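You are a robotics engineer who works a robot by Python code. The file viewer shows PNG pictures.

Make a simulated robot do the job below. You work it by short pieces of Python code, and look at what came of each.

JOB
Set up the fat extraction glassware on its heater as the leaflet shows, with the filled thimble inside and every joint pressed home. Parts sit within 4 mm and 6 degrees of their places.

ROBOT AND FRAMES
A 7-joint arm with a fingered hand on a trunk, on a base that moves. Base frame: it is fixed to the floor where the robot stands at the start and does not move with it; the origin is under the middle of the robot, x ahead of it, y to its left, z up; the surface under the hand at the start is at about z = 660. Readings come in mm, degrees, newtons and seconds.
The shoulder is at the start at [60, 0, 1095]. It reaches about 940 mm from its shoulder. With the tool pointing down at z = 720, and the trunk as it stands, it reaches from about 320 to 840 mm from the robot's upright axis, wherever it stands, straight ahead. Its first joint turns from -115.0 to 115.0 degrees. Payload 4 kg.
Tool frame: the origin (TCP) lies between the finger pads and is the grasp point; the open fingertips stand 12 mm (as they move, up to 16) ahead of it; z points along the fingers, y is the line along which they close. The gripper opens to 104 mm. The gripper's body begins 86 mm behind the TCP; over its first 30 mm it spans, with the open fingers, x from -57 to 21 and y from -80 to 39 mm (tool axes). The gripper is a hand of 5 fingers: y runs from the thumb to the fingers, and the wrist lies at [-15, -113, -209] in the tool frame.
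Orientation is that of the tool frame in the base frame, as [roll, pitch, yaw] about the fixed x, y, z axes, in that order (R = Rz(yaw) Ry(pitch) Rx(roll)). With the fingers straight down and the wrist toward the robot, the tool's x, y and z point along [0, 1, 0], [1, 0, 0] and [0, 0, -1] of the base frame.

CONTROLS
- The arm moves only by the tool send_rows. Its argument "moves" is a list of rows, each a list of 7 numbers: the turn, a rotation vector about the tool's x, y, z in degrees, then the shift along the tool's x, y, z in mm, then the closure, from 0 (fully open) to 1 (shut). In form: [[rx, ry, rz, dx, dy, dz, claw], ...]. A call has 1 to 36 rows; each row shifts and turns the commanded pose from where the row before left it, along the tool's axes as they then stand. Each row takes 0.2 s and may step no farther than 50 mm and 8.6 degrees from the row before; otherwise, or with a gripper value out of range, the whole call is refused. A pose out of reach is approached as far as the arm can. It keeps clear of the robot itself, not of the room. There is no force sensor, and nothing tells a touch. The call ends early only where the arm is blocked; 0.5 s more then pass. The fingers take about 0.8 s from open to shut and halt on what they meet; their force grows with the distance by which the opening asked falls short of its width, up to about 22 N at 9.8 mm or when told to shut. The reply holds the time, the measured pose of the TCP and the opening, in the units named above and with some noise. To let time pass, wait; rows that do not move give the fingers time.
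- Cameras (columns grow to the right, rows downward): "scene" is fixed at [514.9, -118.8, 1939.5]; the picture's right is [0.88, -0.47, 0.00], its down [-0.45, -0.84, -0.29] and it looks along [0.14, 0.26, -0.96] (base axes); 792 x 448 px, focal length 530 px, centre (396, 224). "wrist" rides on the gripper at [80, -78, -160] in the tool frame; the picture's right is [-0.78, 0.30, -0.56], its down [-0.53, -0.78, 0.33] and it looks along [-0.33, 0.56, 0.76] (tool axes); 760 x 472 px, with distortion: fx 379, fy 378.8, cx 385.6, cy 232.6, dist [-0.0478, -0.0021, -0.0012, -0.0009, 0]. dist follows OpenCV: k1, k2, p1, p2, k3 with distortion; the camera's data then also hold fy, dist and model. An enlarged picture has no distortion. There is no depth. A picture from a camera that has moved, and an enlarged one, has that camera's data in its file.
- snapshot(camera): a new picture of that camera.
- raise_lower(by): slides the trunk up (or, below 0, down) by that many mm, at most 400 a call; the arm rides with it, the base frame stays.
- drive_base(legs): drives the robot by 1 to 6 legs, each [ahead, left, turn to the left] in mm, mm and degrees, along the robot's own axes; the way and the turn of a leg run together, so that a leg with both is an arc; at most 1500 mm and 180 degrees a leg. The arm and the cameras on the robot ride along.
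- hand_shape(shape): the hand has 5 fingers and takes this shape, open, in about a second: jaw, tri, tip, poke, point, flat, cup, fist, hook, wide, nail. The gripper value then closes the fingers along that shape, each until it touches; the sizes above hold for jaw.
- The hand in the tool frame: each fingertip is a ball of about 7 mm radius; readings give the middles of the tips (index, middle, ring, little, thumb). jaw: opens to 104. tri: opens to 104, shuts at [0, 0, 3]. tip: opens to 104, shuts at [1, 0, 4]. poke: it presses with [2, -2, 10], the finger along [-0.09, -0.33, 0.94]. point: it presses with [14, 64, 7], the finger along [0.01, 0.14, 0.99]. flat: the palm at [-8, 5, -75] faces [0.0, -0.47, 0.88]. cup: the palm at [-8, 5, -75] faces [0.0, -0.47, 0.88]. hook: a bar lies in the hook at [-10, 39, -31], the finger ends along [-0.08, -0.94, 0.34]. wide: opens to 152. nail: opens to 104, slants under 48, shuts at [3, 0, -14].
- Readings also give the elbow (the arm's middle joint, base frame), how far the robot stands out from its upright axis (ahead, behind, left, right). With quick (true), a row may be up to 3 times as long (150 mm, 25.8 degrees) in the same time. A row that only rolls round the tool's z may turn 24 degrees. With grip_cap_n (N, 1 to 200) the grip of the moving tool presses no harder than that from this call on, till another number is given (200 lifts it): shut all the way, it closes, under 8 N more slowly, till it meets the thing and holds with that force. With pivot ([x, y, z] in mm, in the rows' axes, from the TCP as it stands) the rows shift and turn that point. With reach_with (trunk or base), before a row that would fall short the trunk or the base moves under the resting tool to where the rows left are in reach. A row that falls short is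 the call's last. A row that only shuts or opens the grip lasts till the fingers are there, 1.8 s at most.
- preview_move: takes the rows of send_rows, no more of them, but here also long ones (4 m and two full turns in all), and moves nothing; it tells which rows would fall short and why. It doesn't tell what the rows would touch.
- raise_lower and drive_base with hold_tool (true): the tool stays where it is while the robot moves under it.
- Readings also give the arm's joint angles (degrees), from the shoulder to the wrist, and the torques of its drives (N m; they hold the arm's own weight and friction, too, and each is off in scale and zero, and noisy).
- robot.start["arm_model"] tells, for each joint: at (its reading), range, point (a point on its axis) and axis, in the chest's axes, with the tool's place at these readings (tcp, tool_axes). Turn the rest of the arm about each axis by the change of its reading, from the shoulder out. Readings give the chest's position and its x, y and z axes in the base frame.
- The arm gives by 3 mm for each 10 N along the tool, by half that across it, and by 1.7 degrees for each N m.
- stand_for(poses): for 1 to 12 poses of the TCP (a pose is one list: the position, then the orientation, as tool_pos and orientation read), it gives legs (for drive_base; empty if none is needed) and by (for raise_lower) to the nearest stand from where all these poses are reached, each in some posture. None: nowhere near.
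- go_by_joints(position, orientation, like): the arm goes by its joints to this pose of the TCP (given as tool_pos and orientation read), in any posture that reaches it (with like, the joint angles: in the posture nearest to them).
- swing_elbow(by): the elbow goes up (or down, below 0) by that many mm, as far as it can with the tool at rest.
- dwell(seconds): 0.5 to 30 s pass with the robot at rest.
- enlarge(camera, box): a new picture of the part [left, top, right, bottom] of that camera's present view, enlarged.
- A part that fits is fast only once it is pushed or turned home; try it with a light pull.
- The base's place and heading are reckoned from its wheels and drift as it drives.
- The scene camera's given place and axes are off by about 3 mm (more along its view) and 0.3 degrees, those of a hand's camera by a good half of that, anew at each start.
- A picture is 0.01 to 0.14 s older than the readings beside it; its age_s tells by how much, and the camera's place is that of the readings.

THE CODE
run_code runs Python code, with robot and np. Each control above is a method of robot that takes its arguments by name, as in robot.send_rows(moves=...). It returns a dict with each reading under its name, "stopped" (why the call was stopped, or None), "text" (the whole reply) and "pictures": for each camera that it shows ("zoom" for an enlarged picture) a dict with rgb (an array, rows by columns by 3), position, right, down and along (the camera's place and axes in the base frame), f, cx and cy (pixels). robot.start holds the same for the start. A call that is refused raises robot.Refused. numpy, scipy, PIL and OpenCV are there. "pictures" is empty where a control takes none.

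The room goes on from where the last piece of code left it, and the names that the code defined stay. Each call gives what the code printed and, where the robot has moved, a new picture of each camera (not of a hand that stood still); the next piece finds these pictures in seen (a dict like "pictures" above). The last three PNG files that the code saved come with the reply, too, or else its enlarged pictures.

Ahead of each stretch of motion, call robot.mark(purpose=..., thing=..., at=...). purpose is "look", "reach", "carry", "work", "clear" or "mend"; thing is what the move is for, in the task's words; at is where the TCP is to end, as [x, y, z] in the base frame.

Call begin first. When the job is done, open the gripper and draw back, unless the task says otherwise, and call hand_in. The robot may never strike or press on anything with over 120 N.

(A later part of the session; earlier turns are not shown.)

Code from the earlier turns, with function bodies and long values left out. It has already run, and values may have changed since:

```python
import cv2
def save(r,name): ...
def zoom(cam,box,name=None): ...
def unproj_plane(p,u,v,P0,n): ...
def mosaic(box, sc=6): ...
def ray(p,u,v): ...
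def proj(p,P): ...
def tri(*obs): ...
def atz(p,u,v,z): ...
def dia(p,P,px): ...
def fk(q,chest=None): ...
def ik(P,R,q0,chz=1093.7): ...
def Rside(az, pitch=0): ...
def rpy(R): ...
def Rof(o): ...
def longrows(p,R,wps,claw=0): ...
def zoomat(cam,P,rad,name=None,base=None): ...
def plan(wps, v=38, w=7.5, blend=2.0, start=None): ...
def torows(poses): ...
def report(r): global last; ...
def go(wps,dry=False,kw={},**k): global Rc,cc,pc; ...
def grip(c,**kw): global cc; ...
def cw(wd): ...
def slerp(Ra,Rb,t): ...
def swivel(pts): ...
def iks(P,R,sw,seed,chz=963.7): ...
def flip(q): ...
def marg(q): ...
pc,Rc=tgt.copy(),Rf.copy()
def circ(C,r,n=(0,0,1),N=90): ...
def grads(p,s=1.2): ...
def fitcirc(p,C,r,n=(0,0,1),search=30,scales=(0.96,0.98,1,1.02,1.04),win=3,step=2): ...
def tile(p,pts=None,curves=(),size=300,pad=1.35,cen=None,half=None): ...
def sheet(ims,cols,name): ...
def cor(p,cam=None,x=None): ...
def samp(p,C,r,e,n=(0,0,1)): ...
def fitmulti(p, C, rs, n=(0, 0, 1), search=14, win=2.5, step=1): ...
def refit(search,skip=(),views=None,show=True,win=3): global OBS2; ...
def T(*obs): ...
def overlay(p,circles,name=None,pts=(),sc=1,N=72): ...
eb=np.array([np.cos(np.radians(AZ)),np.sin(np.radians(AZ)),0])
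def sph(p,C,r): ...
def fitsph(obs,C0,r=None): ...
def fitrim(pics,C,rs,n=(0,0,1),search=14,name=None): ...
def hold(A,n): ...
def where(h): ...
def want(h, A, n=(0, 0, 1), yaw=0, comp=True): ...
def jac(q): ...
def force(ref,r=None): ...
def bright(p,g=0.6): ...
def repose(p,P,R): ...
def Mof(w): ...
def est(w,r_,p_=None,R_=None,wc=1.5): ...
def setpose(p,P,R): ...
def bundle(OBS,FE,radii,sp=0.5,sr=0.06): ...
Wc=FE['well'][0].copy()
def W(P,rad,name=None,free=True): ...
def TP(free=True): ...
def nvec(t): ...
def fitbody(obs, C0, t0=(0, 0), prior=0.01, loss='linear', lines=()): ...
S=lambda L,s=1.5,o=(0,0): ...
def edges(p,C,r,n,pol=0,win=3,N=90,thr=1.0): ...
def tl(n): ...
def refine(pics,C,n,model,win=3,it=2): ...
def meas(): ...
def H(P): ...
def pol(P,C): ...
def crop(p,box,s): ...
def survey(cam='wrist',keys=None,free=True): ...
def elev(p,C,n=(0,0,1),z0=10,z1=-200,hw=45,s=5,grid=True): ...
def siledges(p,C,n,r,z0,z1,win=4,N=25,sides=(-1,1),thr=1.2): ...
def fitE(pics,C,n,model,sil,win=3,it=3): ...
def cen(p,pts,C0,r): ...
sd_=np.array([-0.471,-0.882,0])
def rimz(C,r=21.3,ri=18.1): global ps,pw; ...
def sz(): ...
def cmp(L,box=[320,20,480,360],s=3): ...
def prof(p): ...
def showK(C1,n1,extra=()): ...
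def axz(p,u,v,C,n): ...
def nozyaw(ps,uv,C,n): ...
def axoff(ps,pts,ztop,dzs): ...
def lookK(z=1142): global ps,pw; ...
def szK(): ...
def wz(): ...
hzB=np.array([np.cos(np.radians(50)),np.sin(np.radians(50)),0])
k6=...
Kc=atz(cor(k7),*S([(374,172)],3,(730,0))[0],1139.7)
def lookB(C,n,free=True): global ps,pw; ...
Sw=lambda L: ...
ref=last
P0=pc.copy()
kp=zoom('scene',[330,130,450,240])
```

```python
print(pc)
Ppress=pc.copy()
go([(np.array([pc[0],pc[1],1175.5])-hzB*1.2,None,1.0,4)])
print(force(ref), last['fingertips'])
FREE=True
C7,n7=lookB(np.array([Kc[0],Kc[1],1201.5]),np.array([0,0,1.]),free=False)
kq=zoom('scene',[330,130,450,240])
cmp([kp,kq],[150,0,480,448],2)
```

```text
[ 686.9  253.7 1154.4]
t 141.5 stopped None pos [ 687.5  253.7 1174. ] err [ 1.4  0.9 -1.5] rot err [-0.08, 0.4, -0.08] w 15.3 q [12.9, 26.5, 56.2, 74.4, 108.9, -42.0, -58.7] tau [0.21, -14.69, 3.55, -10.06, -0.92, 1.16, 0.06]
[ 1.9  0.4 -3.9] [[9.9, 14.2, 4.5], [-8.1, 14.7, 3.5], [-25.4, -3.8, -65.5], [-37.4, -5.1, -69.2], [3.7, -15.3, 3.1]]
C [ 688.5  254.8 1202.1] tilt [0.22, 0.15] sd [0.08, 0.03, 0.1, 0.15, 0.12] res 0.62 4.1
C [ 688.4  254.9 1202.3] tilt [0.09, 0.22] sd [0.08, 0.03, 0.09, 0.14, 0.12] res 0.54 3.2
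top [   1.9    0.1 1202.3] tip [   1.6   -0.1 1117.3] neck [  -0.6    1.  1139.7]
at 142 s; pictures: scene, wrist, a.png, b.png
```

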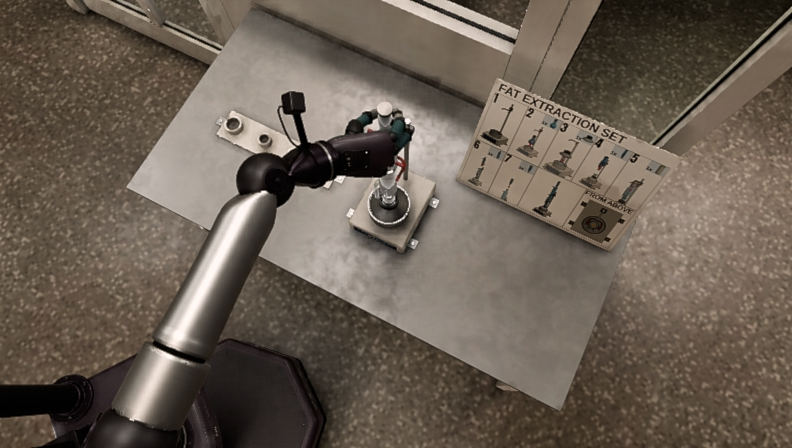

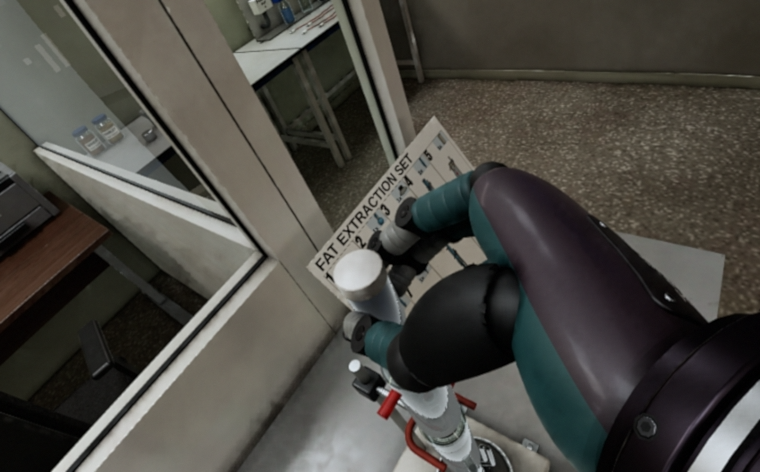

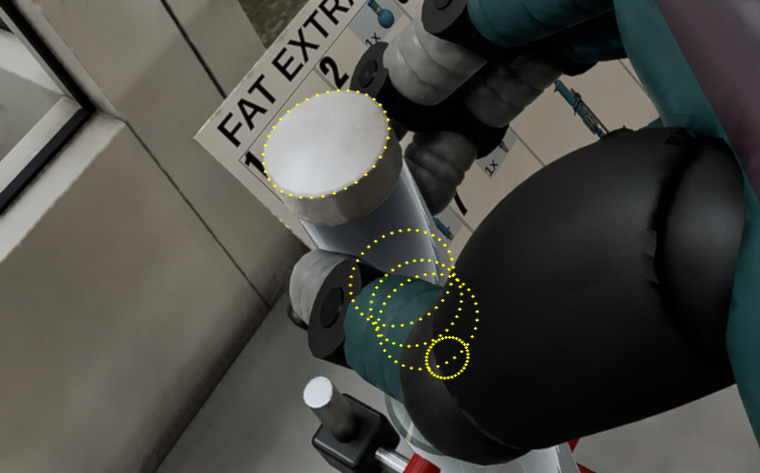

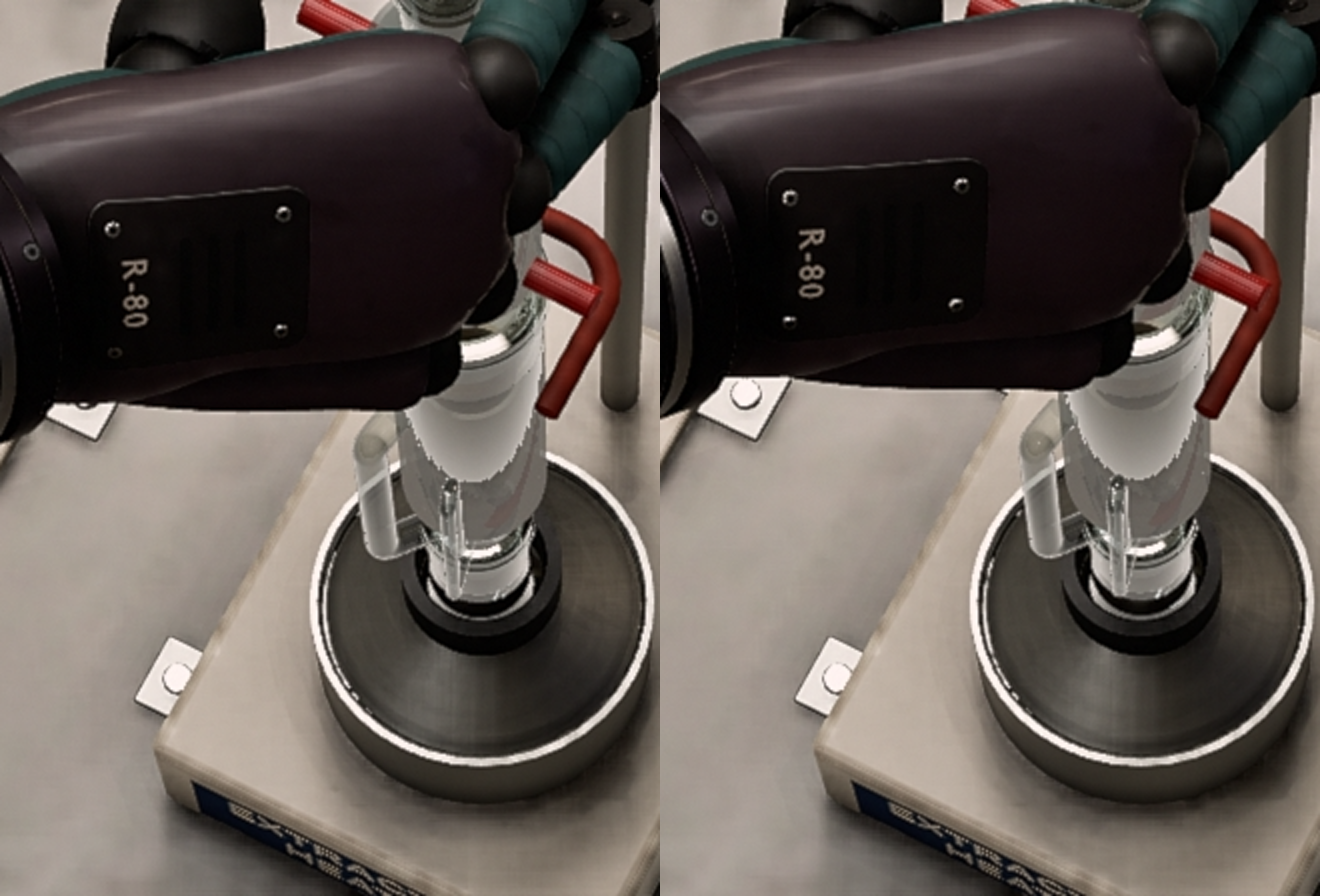

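```python
wa=zoom('wrist',[320,240,560,470]); sa=zoom('scene',[350,150,430,230]); sa2=zoom('scene',[350,92,430,172])
tgt=np.array([Wc[0],Wc[1]])+0.5*(Kc[:2]-np.array(Wc[:2]))
d=tgt-C7[:2]; print(d)
go([(pc+[d[0]*0.85,d[1]*0.85,-2],None,1.0,2),(pc+[d[0]*0.85,d[1]*0.85,-6.0],None,1.0,2)])
print(force(ref), last['fingertips'])
wb_=zoom('wrist',[320,240,560,470]); sb_=zoom('scene',[350,150,430,230]); sb2=zoom('scene',[350,92,430,172])
C8,n8=lookB(np.array([Kc[0],Kc[1],1199.7]),np.array([0,0,1.]),free=False)
save(np.hstack([wa['rgb'],wb_['rgb']]),'a.png'); save(np.hstack([sa['rgb'],sb_['rgb']]),'b.png')
```

```text
[-2.  -0.9]
t 143.0 stopped None pos [ 685.3  251.2 1171.2] err [ 0.9 -0.8  1.7] rot err [-0.16, -0.05, 0.06] w 15.9 q [13.3, 26.0, 56.0, 75.7, 108.2, -41.0, -57.5] tau [0.75, -10.75, 1.75, -6.13, -0.4, 0.29, -0.08]
[0.4 0.3 3.3] [[9.9, 14.2, 4.5], [-7.2, 15.2, 2.5], [-25.4, -3.8, -65.5], [-37.4, -5.1, -69.2], [6.6, -16.0, 3.0]]
C [ 685.4  252.4 1200.6] tilt [-0.29, -0.43] sd [0.08, 0.06, 0.11, 0.18, 0.15] res 1.09 4.1
C [ 685.4  252.4 1200.6] tilt [-0.3, -0.31] sd [0.08, 0.05, 0.11, 0.18, 0.16] res 1.08 2.9
top [  -1.9   -0.2 1200.6] tip [  -1.3   -0.  1115.6] neck [  -0.6    1.  1139.7]
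at 143 s; pictures: scene, wrist, a.png, b.png
```

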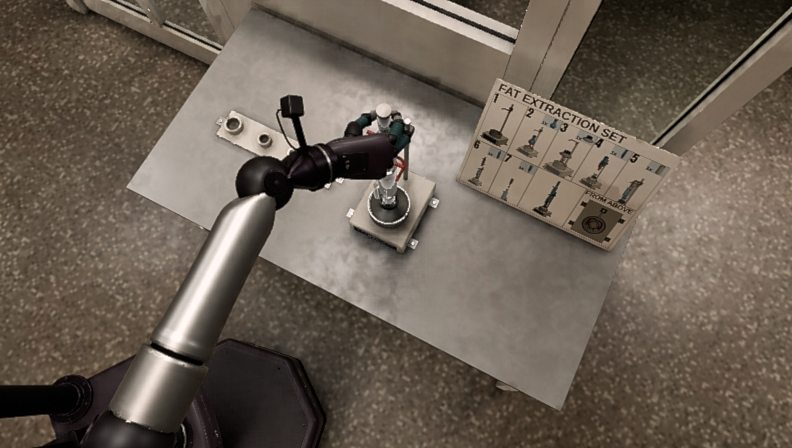

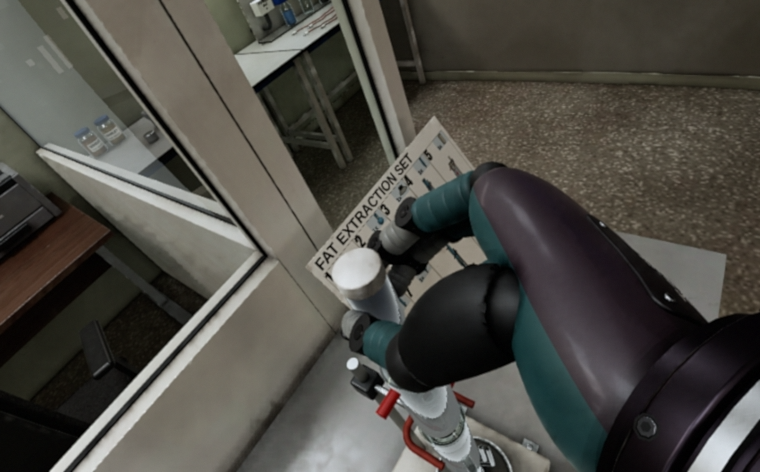

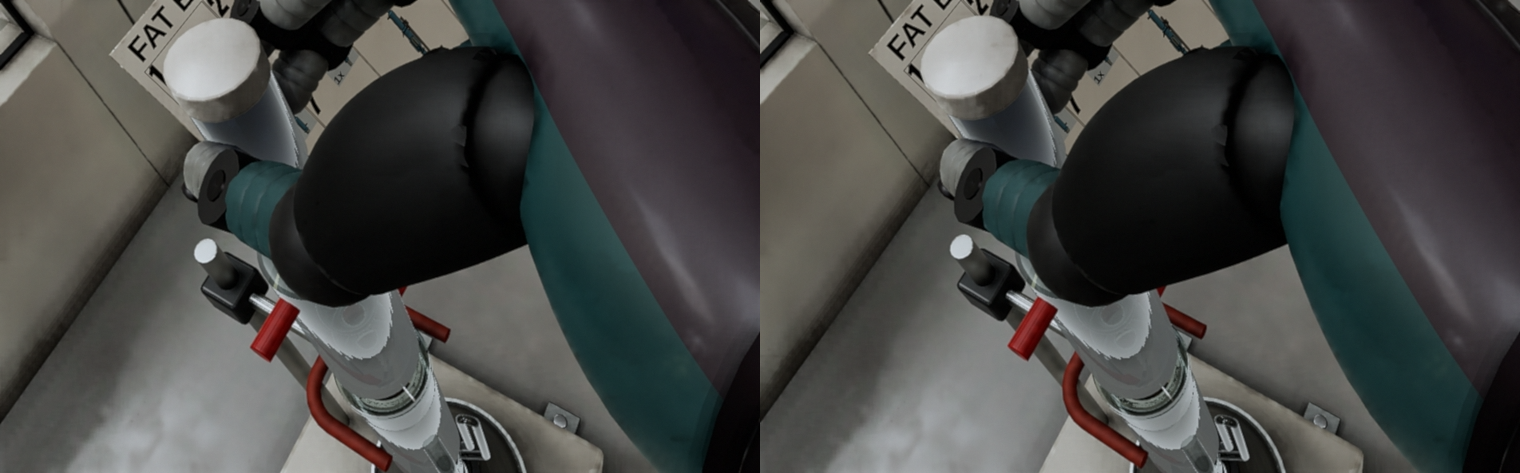

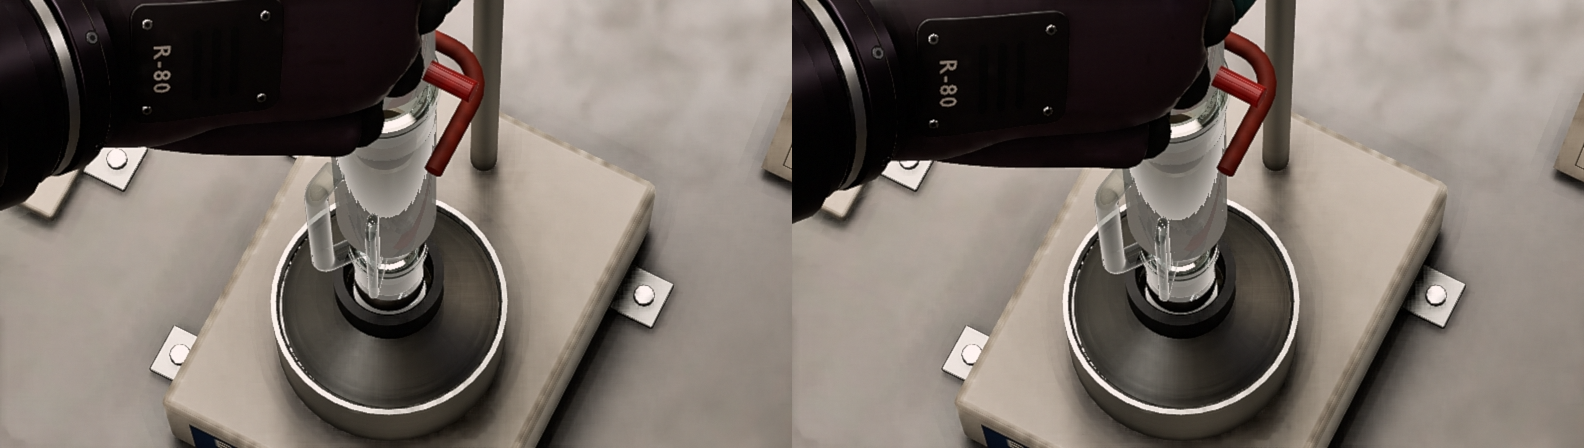

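```python
def shift(a,b,box,m=12,up=4):
    A=cv2.resize(a['rgb'].astype(np.float32),None,fx=up,fy=up,interpolation=cv2.INTER_CUBIC);B=cv2.resize(b['rgb'].astype(np.float32),None,fx=up,fy=up,interpolation=cv2.INTER_CUBIC)
    x0,y0,x1,y1=[v*up for v in box];M=m*up
    r=cv2.matchTemplate(B[max(0,y0-M):y1+M,x0-M:x1+M],A[y0:y1,x0:x1],cv2.TM_CCOEFF_NORMED);_,v,_,l=cv2.minMaxLoc(r)
    return np.array([l[0]-M,l[1]-min(M,y0)])/up,round(v,3)
print('wrist cap',shift(wa,wb_,[180,60,268,122]))
print('wrist nozzle',shift(wa,wb_,[248,305,292,364]))
print('wrist cond joint',shift(wa,wb_,[362,380,420,418]))
print('wrist rod',shift(wa,wb_,[192,236,222,268]))
pw_=cor(wa)
for nm,z in [('cap',1195),('nozzle',1100),('joint',980)]:
    P=np.array([Kc[0],Kc[1],z]);print(nm,'px per 2.5mm down',(proj(pw_,P-[0,0,2.5])-proj(pw_,P))[0])
print('scene nozzle',shift(sa,sb_,[432,66,470,98]))
print('scene ext top',shift(sa,sb_,[388,112,420,140]))
print('scene side tube',shift(sa,sb_,[303,215,335,274]))
print('scene flask rim',shift(sa,sb_,[378,256,425,280]))
print('scene flask neck',shift(sa,sb_,[380,290,420,312]))
print('scene cover',shift(sa,sb_,[340,315,440,345]))
print('scene cap',shift(sa2,sb2,[300,60,400,130]))
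ps_=cor(sa)
for nm,z in [('cap',1195),('nozzle',1020),('ext top',980),('rim',820),('neck',785)]:
    P=np.array([Kc[0],Kc[1],z]);print(nm,'px per 2.5mm down',(proj(ps_,P-[0,0,2.5])-proj(ps_,P))[0], 'per 1mm sd',(proj(ps_,P+sd_)-proj(ps_,P))[0])
cmp([sa,sb_],[290,180,460,350],4)
```

```text
wrist cap (array([-2.5, -2.8]), 0.997)
wrist nozzle (array([-2. , -1.8]), 0.981)
wrist cond joint (array([-1.5,  0. ]), 0.925)
wrist rod (array([-4. , -4.2]), 0.998)
cap px per 2.5mm down [3.4 6.1]
nozzle px per 2.5mm down [1.8 3.3]
joint px per 2.5mm down [1.  1.8]
scene nozzle (array([0., 7.]), 0.894)
scene ext top (array([-5. ,  5.8]), 0.966)
scene side tube (array([-1.5,  2. ]), 0.969)
scene flask rim (array([-0.8,  2.2]), 0.938)
scene flask neck (array([-0.2,  1.5]), 0.956)
scene cover (array([0., 0.]), 0.997)
scene cap (array([-6. ,  9.2]), 0.99)
cap px per 2.5mm down [0.2 4.4] per 1mm sd [-0.1  3.2]
nozzle px per 2.5mm down [0.2 3.1] per 1mm sd [-0.   2.7]
ext top px per 2.5mm down [0.1 2.8] per 1mm sd [-0.   2.7]
rim px per 2.5mm down [0.1 2.1] per 1mm sd [-0.   2.4]
neck px per 2.5mm down [0.1 2. ] per 1mm sd [-0.   2.3]
at 143 s; pictures: b.png
```

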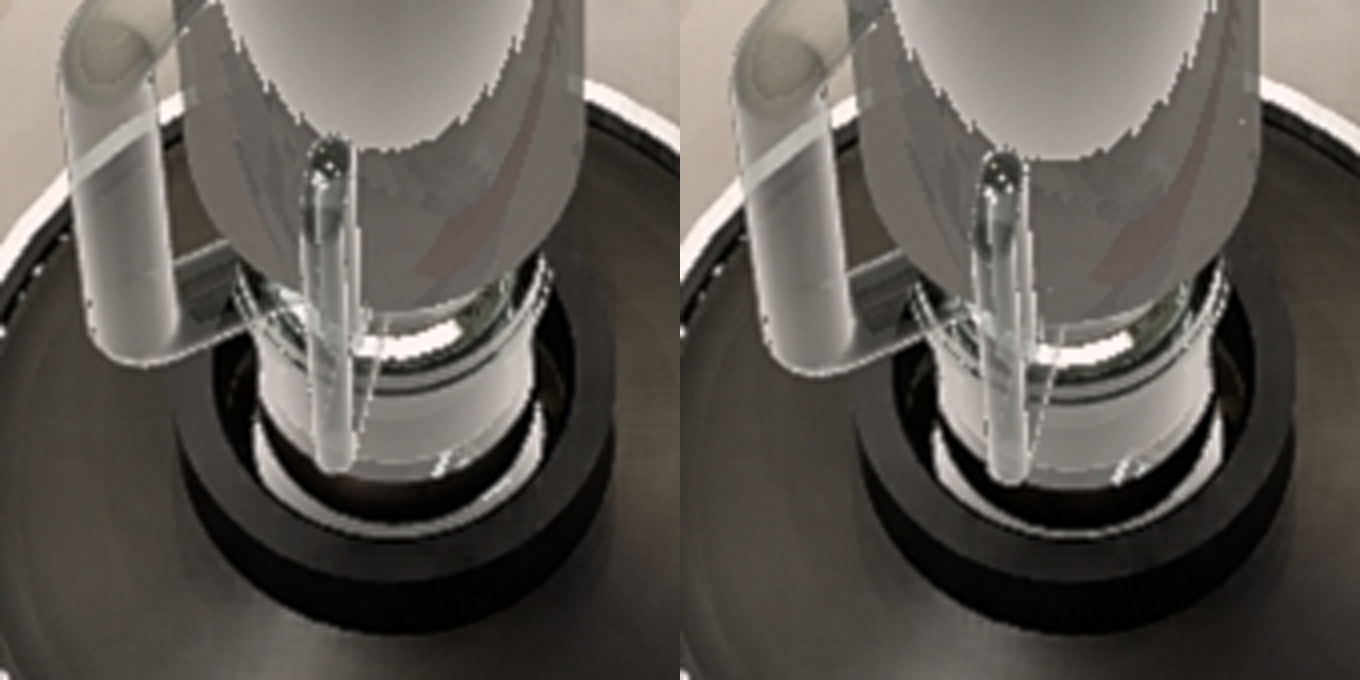

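```python
wp=seen['wrist'];sp=seen['scene']
camT=np.array([80,-78,-160.]);r_=np.array([-0.78,0.30,-0.56]);d_=np.array([-0.53,-0.78,0.33]);a_=np.array([-0.33,0.56,0.76])
def test(P,R):
    out=[]
    for z in (1200,1100,980,820,750):
        q=R.T@(np.array([Wc[0],Wc[1],z])-P)-camT
        out.append((int(385+379*(q@r_)/(q@a_)),int(232+379*(q@d_)/(q@a_))))
    hp=np.array([[x,y,z] for x in (-58,24) for y in (-68,74) for z in (-129,11)])@R.T+P
    print(P,out,'scene max u',proj(cor(sp),hp)[:,0].max().round())
for P,az,pt in [((545,215,1225),50,35),((520,190,1200),40,35),((510,170,1170),40,40),((500,160,1150),30,40),((500,160,1150),30,50),((520,180,1170),25,50)]:
    print(az,pt,end=' ');test(np.array(P,float),Rside(az,pt))
print(Rc, Rside(50,35))
```

```text
50 35 [ 545.  215. 1225.] [(286, 208), (336, 274), (376, 328), (411, 374), (422, 389)] scene max u 362.0
40 35 [ 520.  190. 1200.] [(207, 210), (274, 278), (327, 332), (372, 379), (387, 394)] scene max u 355.0
40 40 [ 510.  170. 1170.] [(140, 175), (220, 256), (279, 316), (328, 366), (343, 382)] scene max u 357.0
30 40 [ 500.  160. 1150.] [(57, 193), (164, 277), (239, 337), (300, 385), (319, 399)] scene max u 353.0
30 50 [ 500.  160. 1150.] [(14, 149), (126, 250), (199, 316), (254, 365), (270, 380)] scene max u 354.0
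25 50 [ 520.  180. 1170.] [(65, 193), (161, 280), (225, 338), (273, 382), (287, 395)] scene max u 358.0
[[ 0.3  0.8  0.5]
 [ 0.5 -0.6  0.6]
 [ 0.8  0.1 -0.6]] [[ 0.4  0.8  0.5]
 [ 0.4 -0.6  0.6]
 [ 0.8  0.  -0.6]]
at 143 s; pictures: none, as the robot has not moved
```

```python
robot.mark(purpose='clear',thing='drying tube',at=[505,165,1165])
Pq=pc+[0,0,1.5]
go([(Pq,None,0.7),(Pq,None,0.45),(Pq-hzB*55+[0,0,10],None,0.2,22),(np.array([505,165,1165.]),Rside(36,42),0.0,36)],blend=1.5)
kf=zoom('scene',[310,90,470,250],'a.png')
wf=zoom('wrist',[40,120,400,440],'b.png')
```

```text
t 148.1 stopped None pos [ 503.6  165.2 1165.5] err [-1.4  0.2  0.5] rot err [-0.17, 0.12, 0.13] w 99.9 q [-24.1, -9.9, 7.5, 102.3, 133.8, -48.5, -57.9] tau [0.62, -4.31, -0.05, -8.62, -0.65, 0.46, -0.16]
at 148 s; pictures: scene, wrist, a.png, b.png
```

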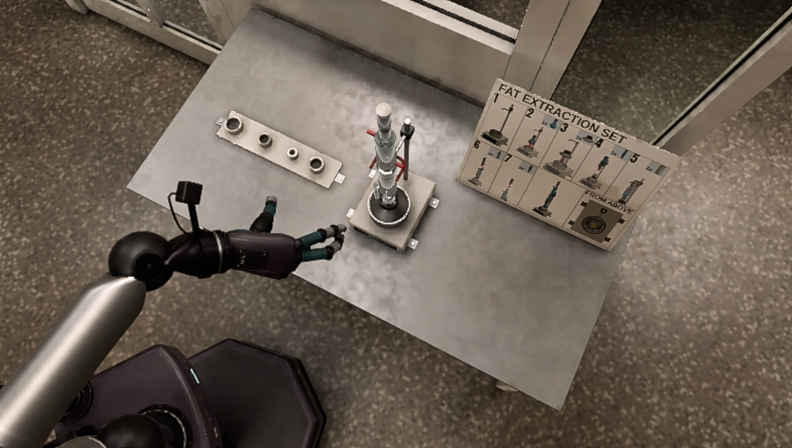

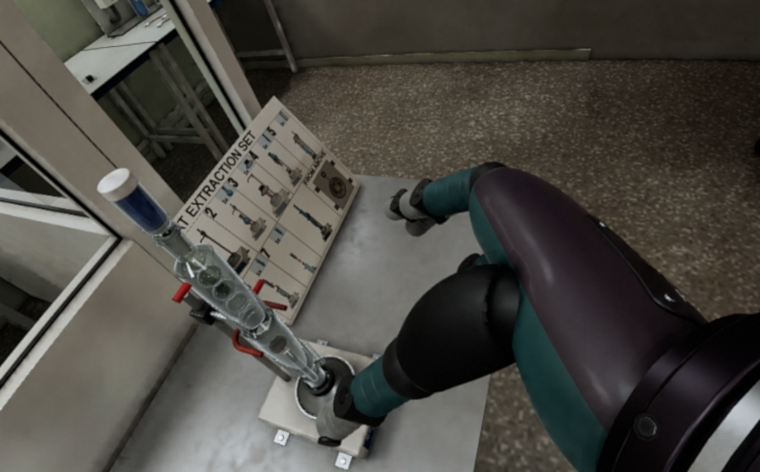

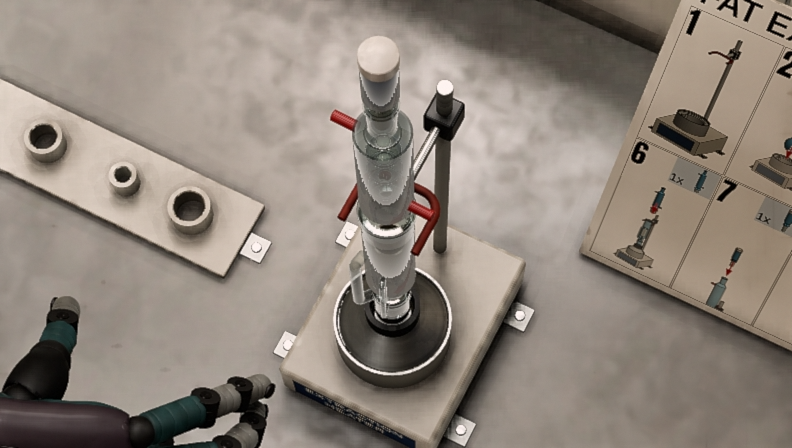

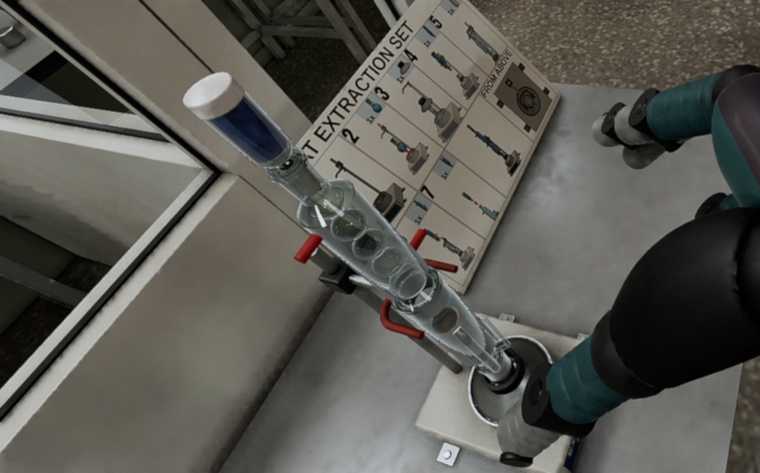

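```python
FREE=True
pw=W(np.array([Wc[0],Wc[1],1160.]),60); ps=zoom('scene',[320,92,452,166])
x_,e=fitrim([pw,ps],np.array([Kc[0],Kc[1],1199.7]),[(11.8,0)],n=np.array([0,0,1.]),search=14)
C9,n9=fitE([pw,ps],x_,np.array([0,0,1.]),[(11.8,0,0),(11.8,-8,0)],[(pw,11.3,-10,-40),(ps,11.3,-10,-45)],win=3,it=2)
print('top',H(C9))
ov=overlay(pw,[(C9,11.8,n9),(C9-n9*47,11.3,n9),(C9-n9*85,5.1,n9),(Kc,11.3)],N=30)
p2=W(np.array([Wc[0],Wc[1],900.]),90)
save(np.hstack([ov,p2['rgb']]),'a.png')
k7=zoom('scene',[310,115,470,225]); cmp([k6,k7],[280,0,520,448],2)
lf=zoom('scene',[520,165,650,255],'c.png')
```

```text
C [ 685.7  253.5 1199.4] tilt [-0.44, -0.09] sd [0.05, 0.04, 0.05, 0.13, 0.16] res 0.64 2.9
C [ 685.8  253.5 1199.4] tilt [-0.47, -0.05] sd [0.05, 0.04, 0.05, 0.13, 0.16] res 0.58 2.9
top [  -1.     0.5 1199.4]
at 148 s; pictures: a.png, b.png, c.png
```

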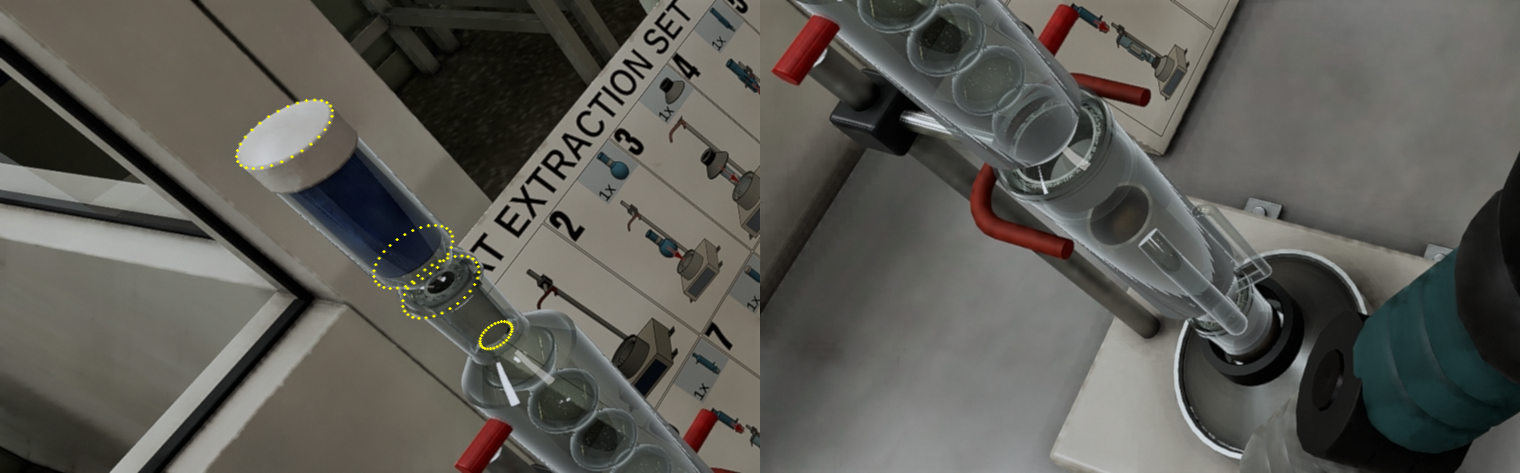

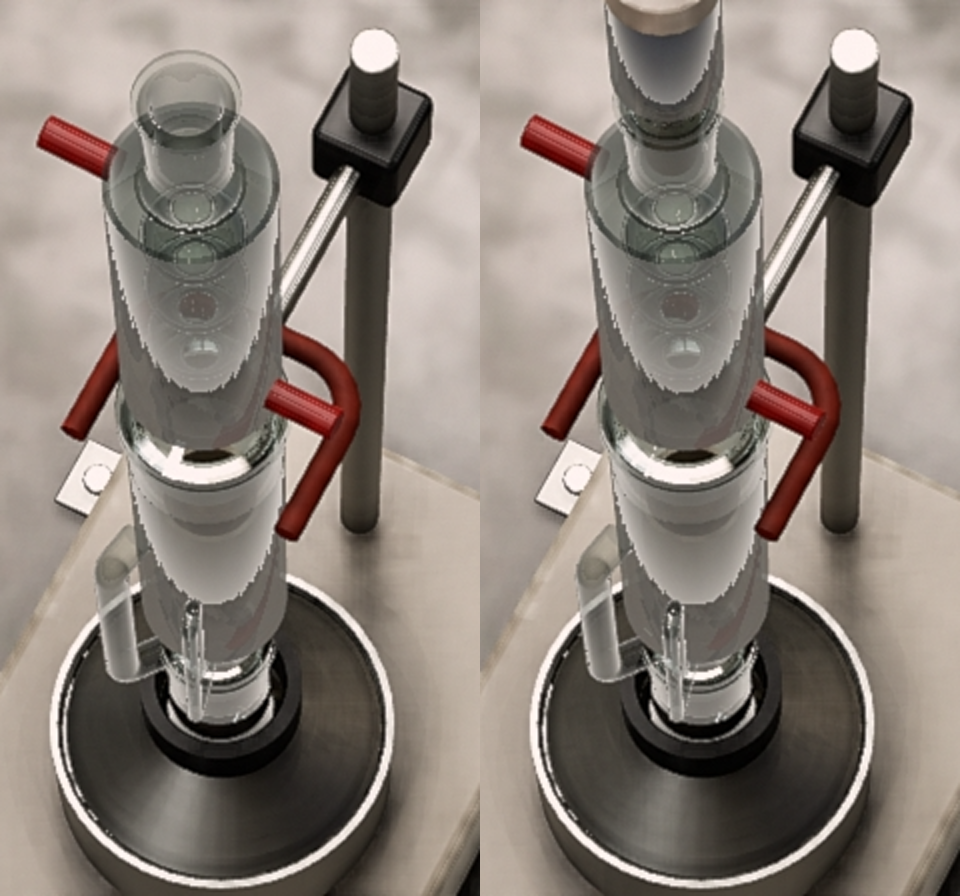

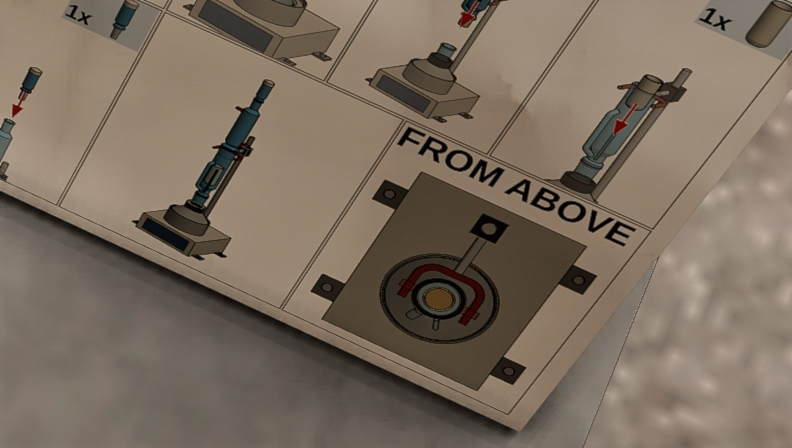

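Request:
hand_in()

```text
Handed in.
```

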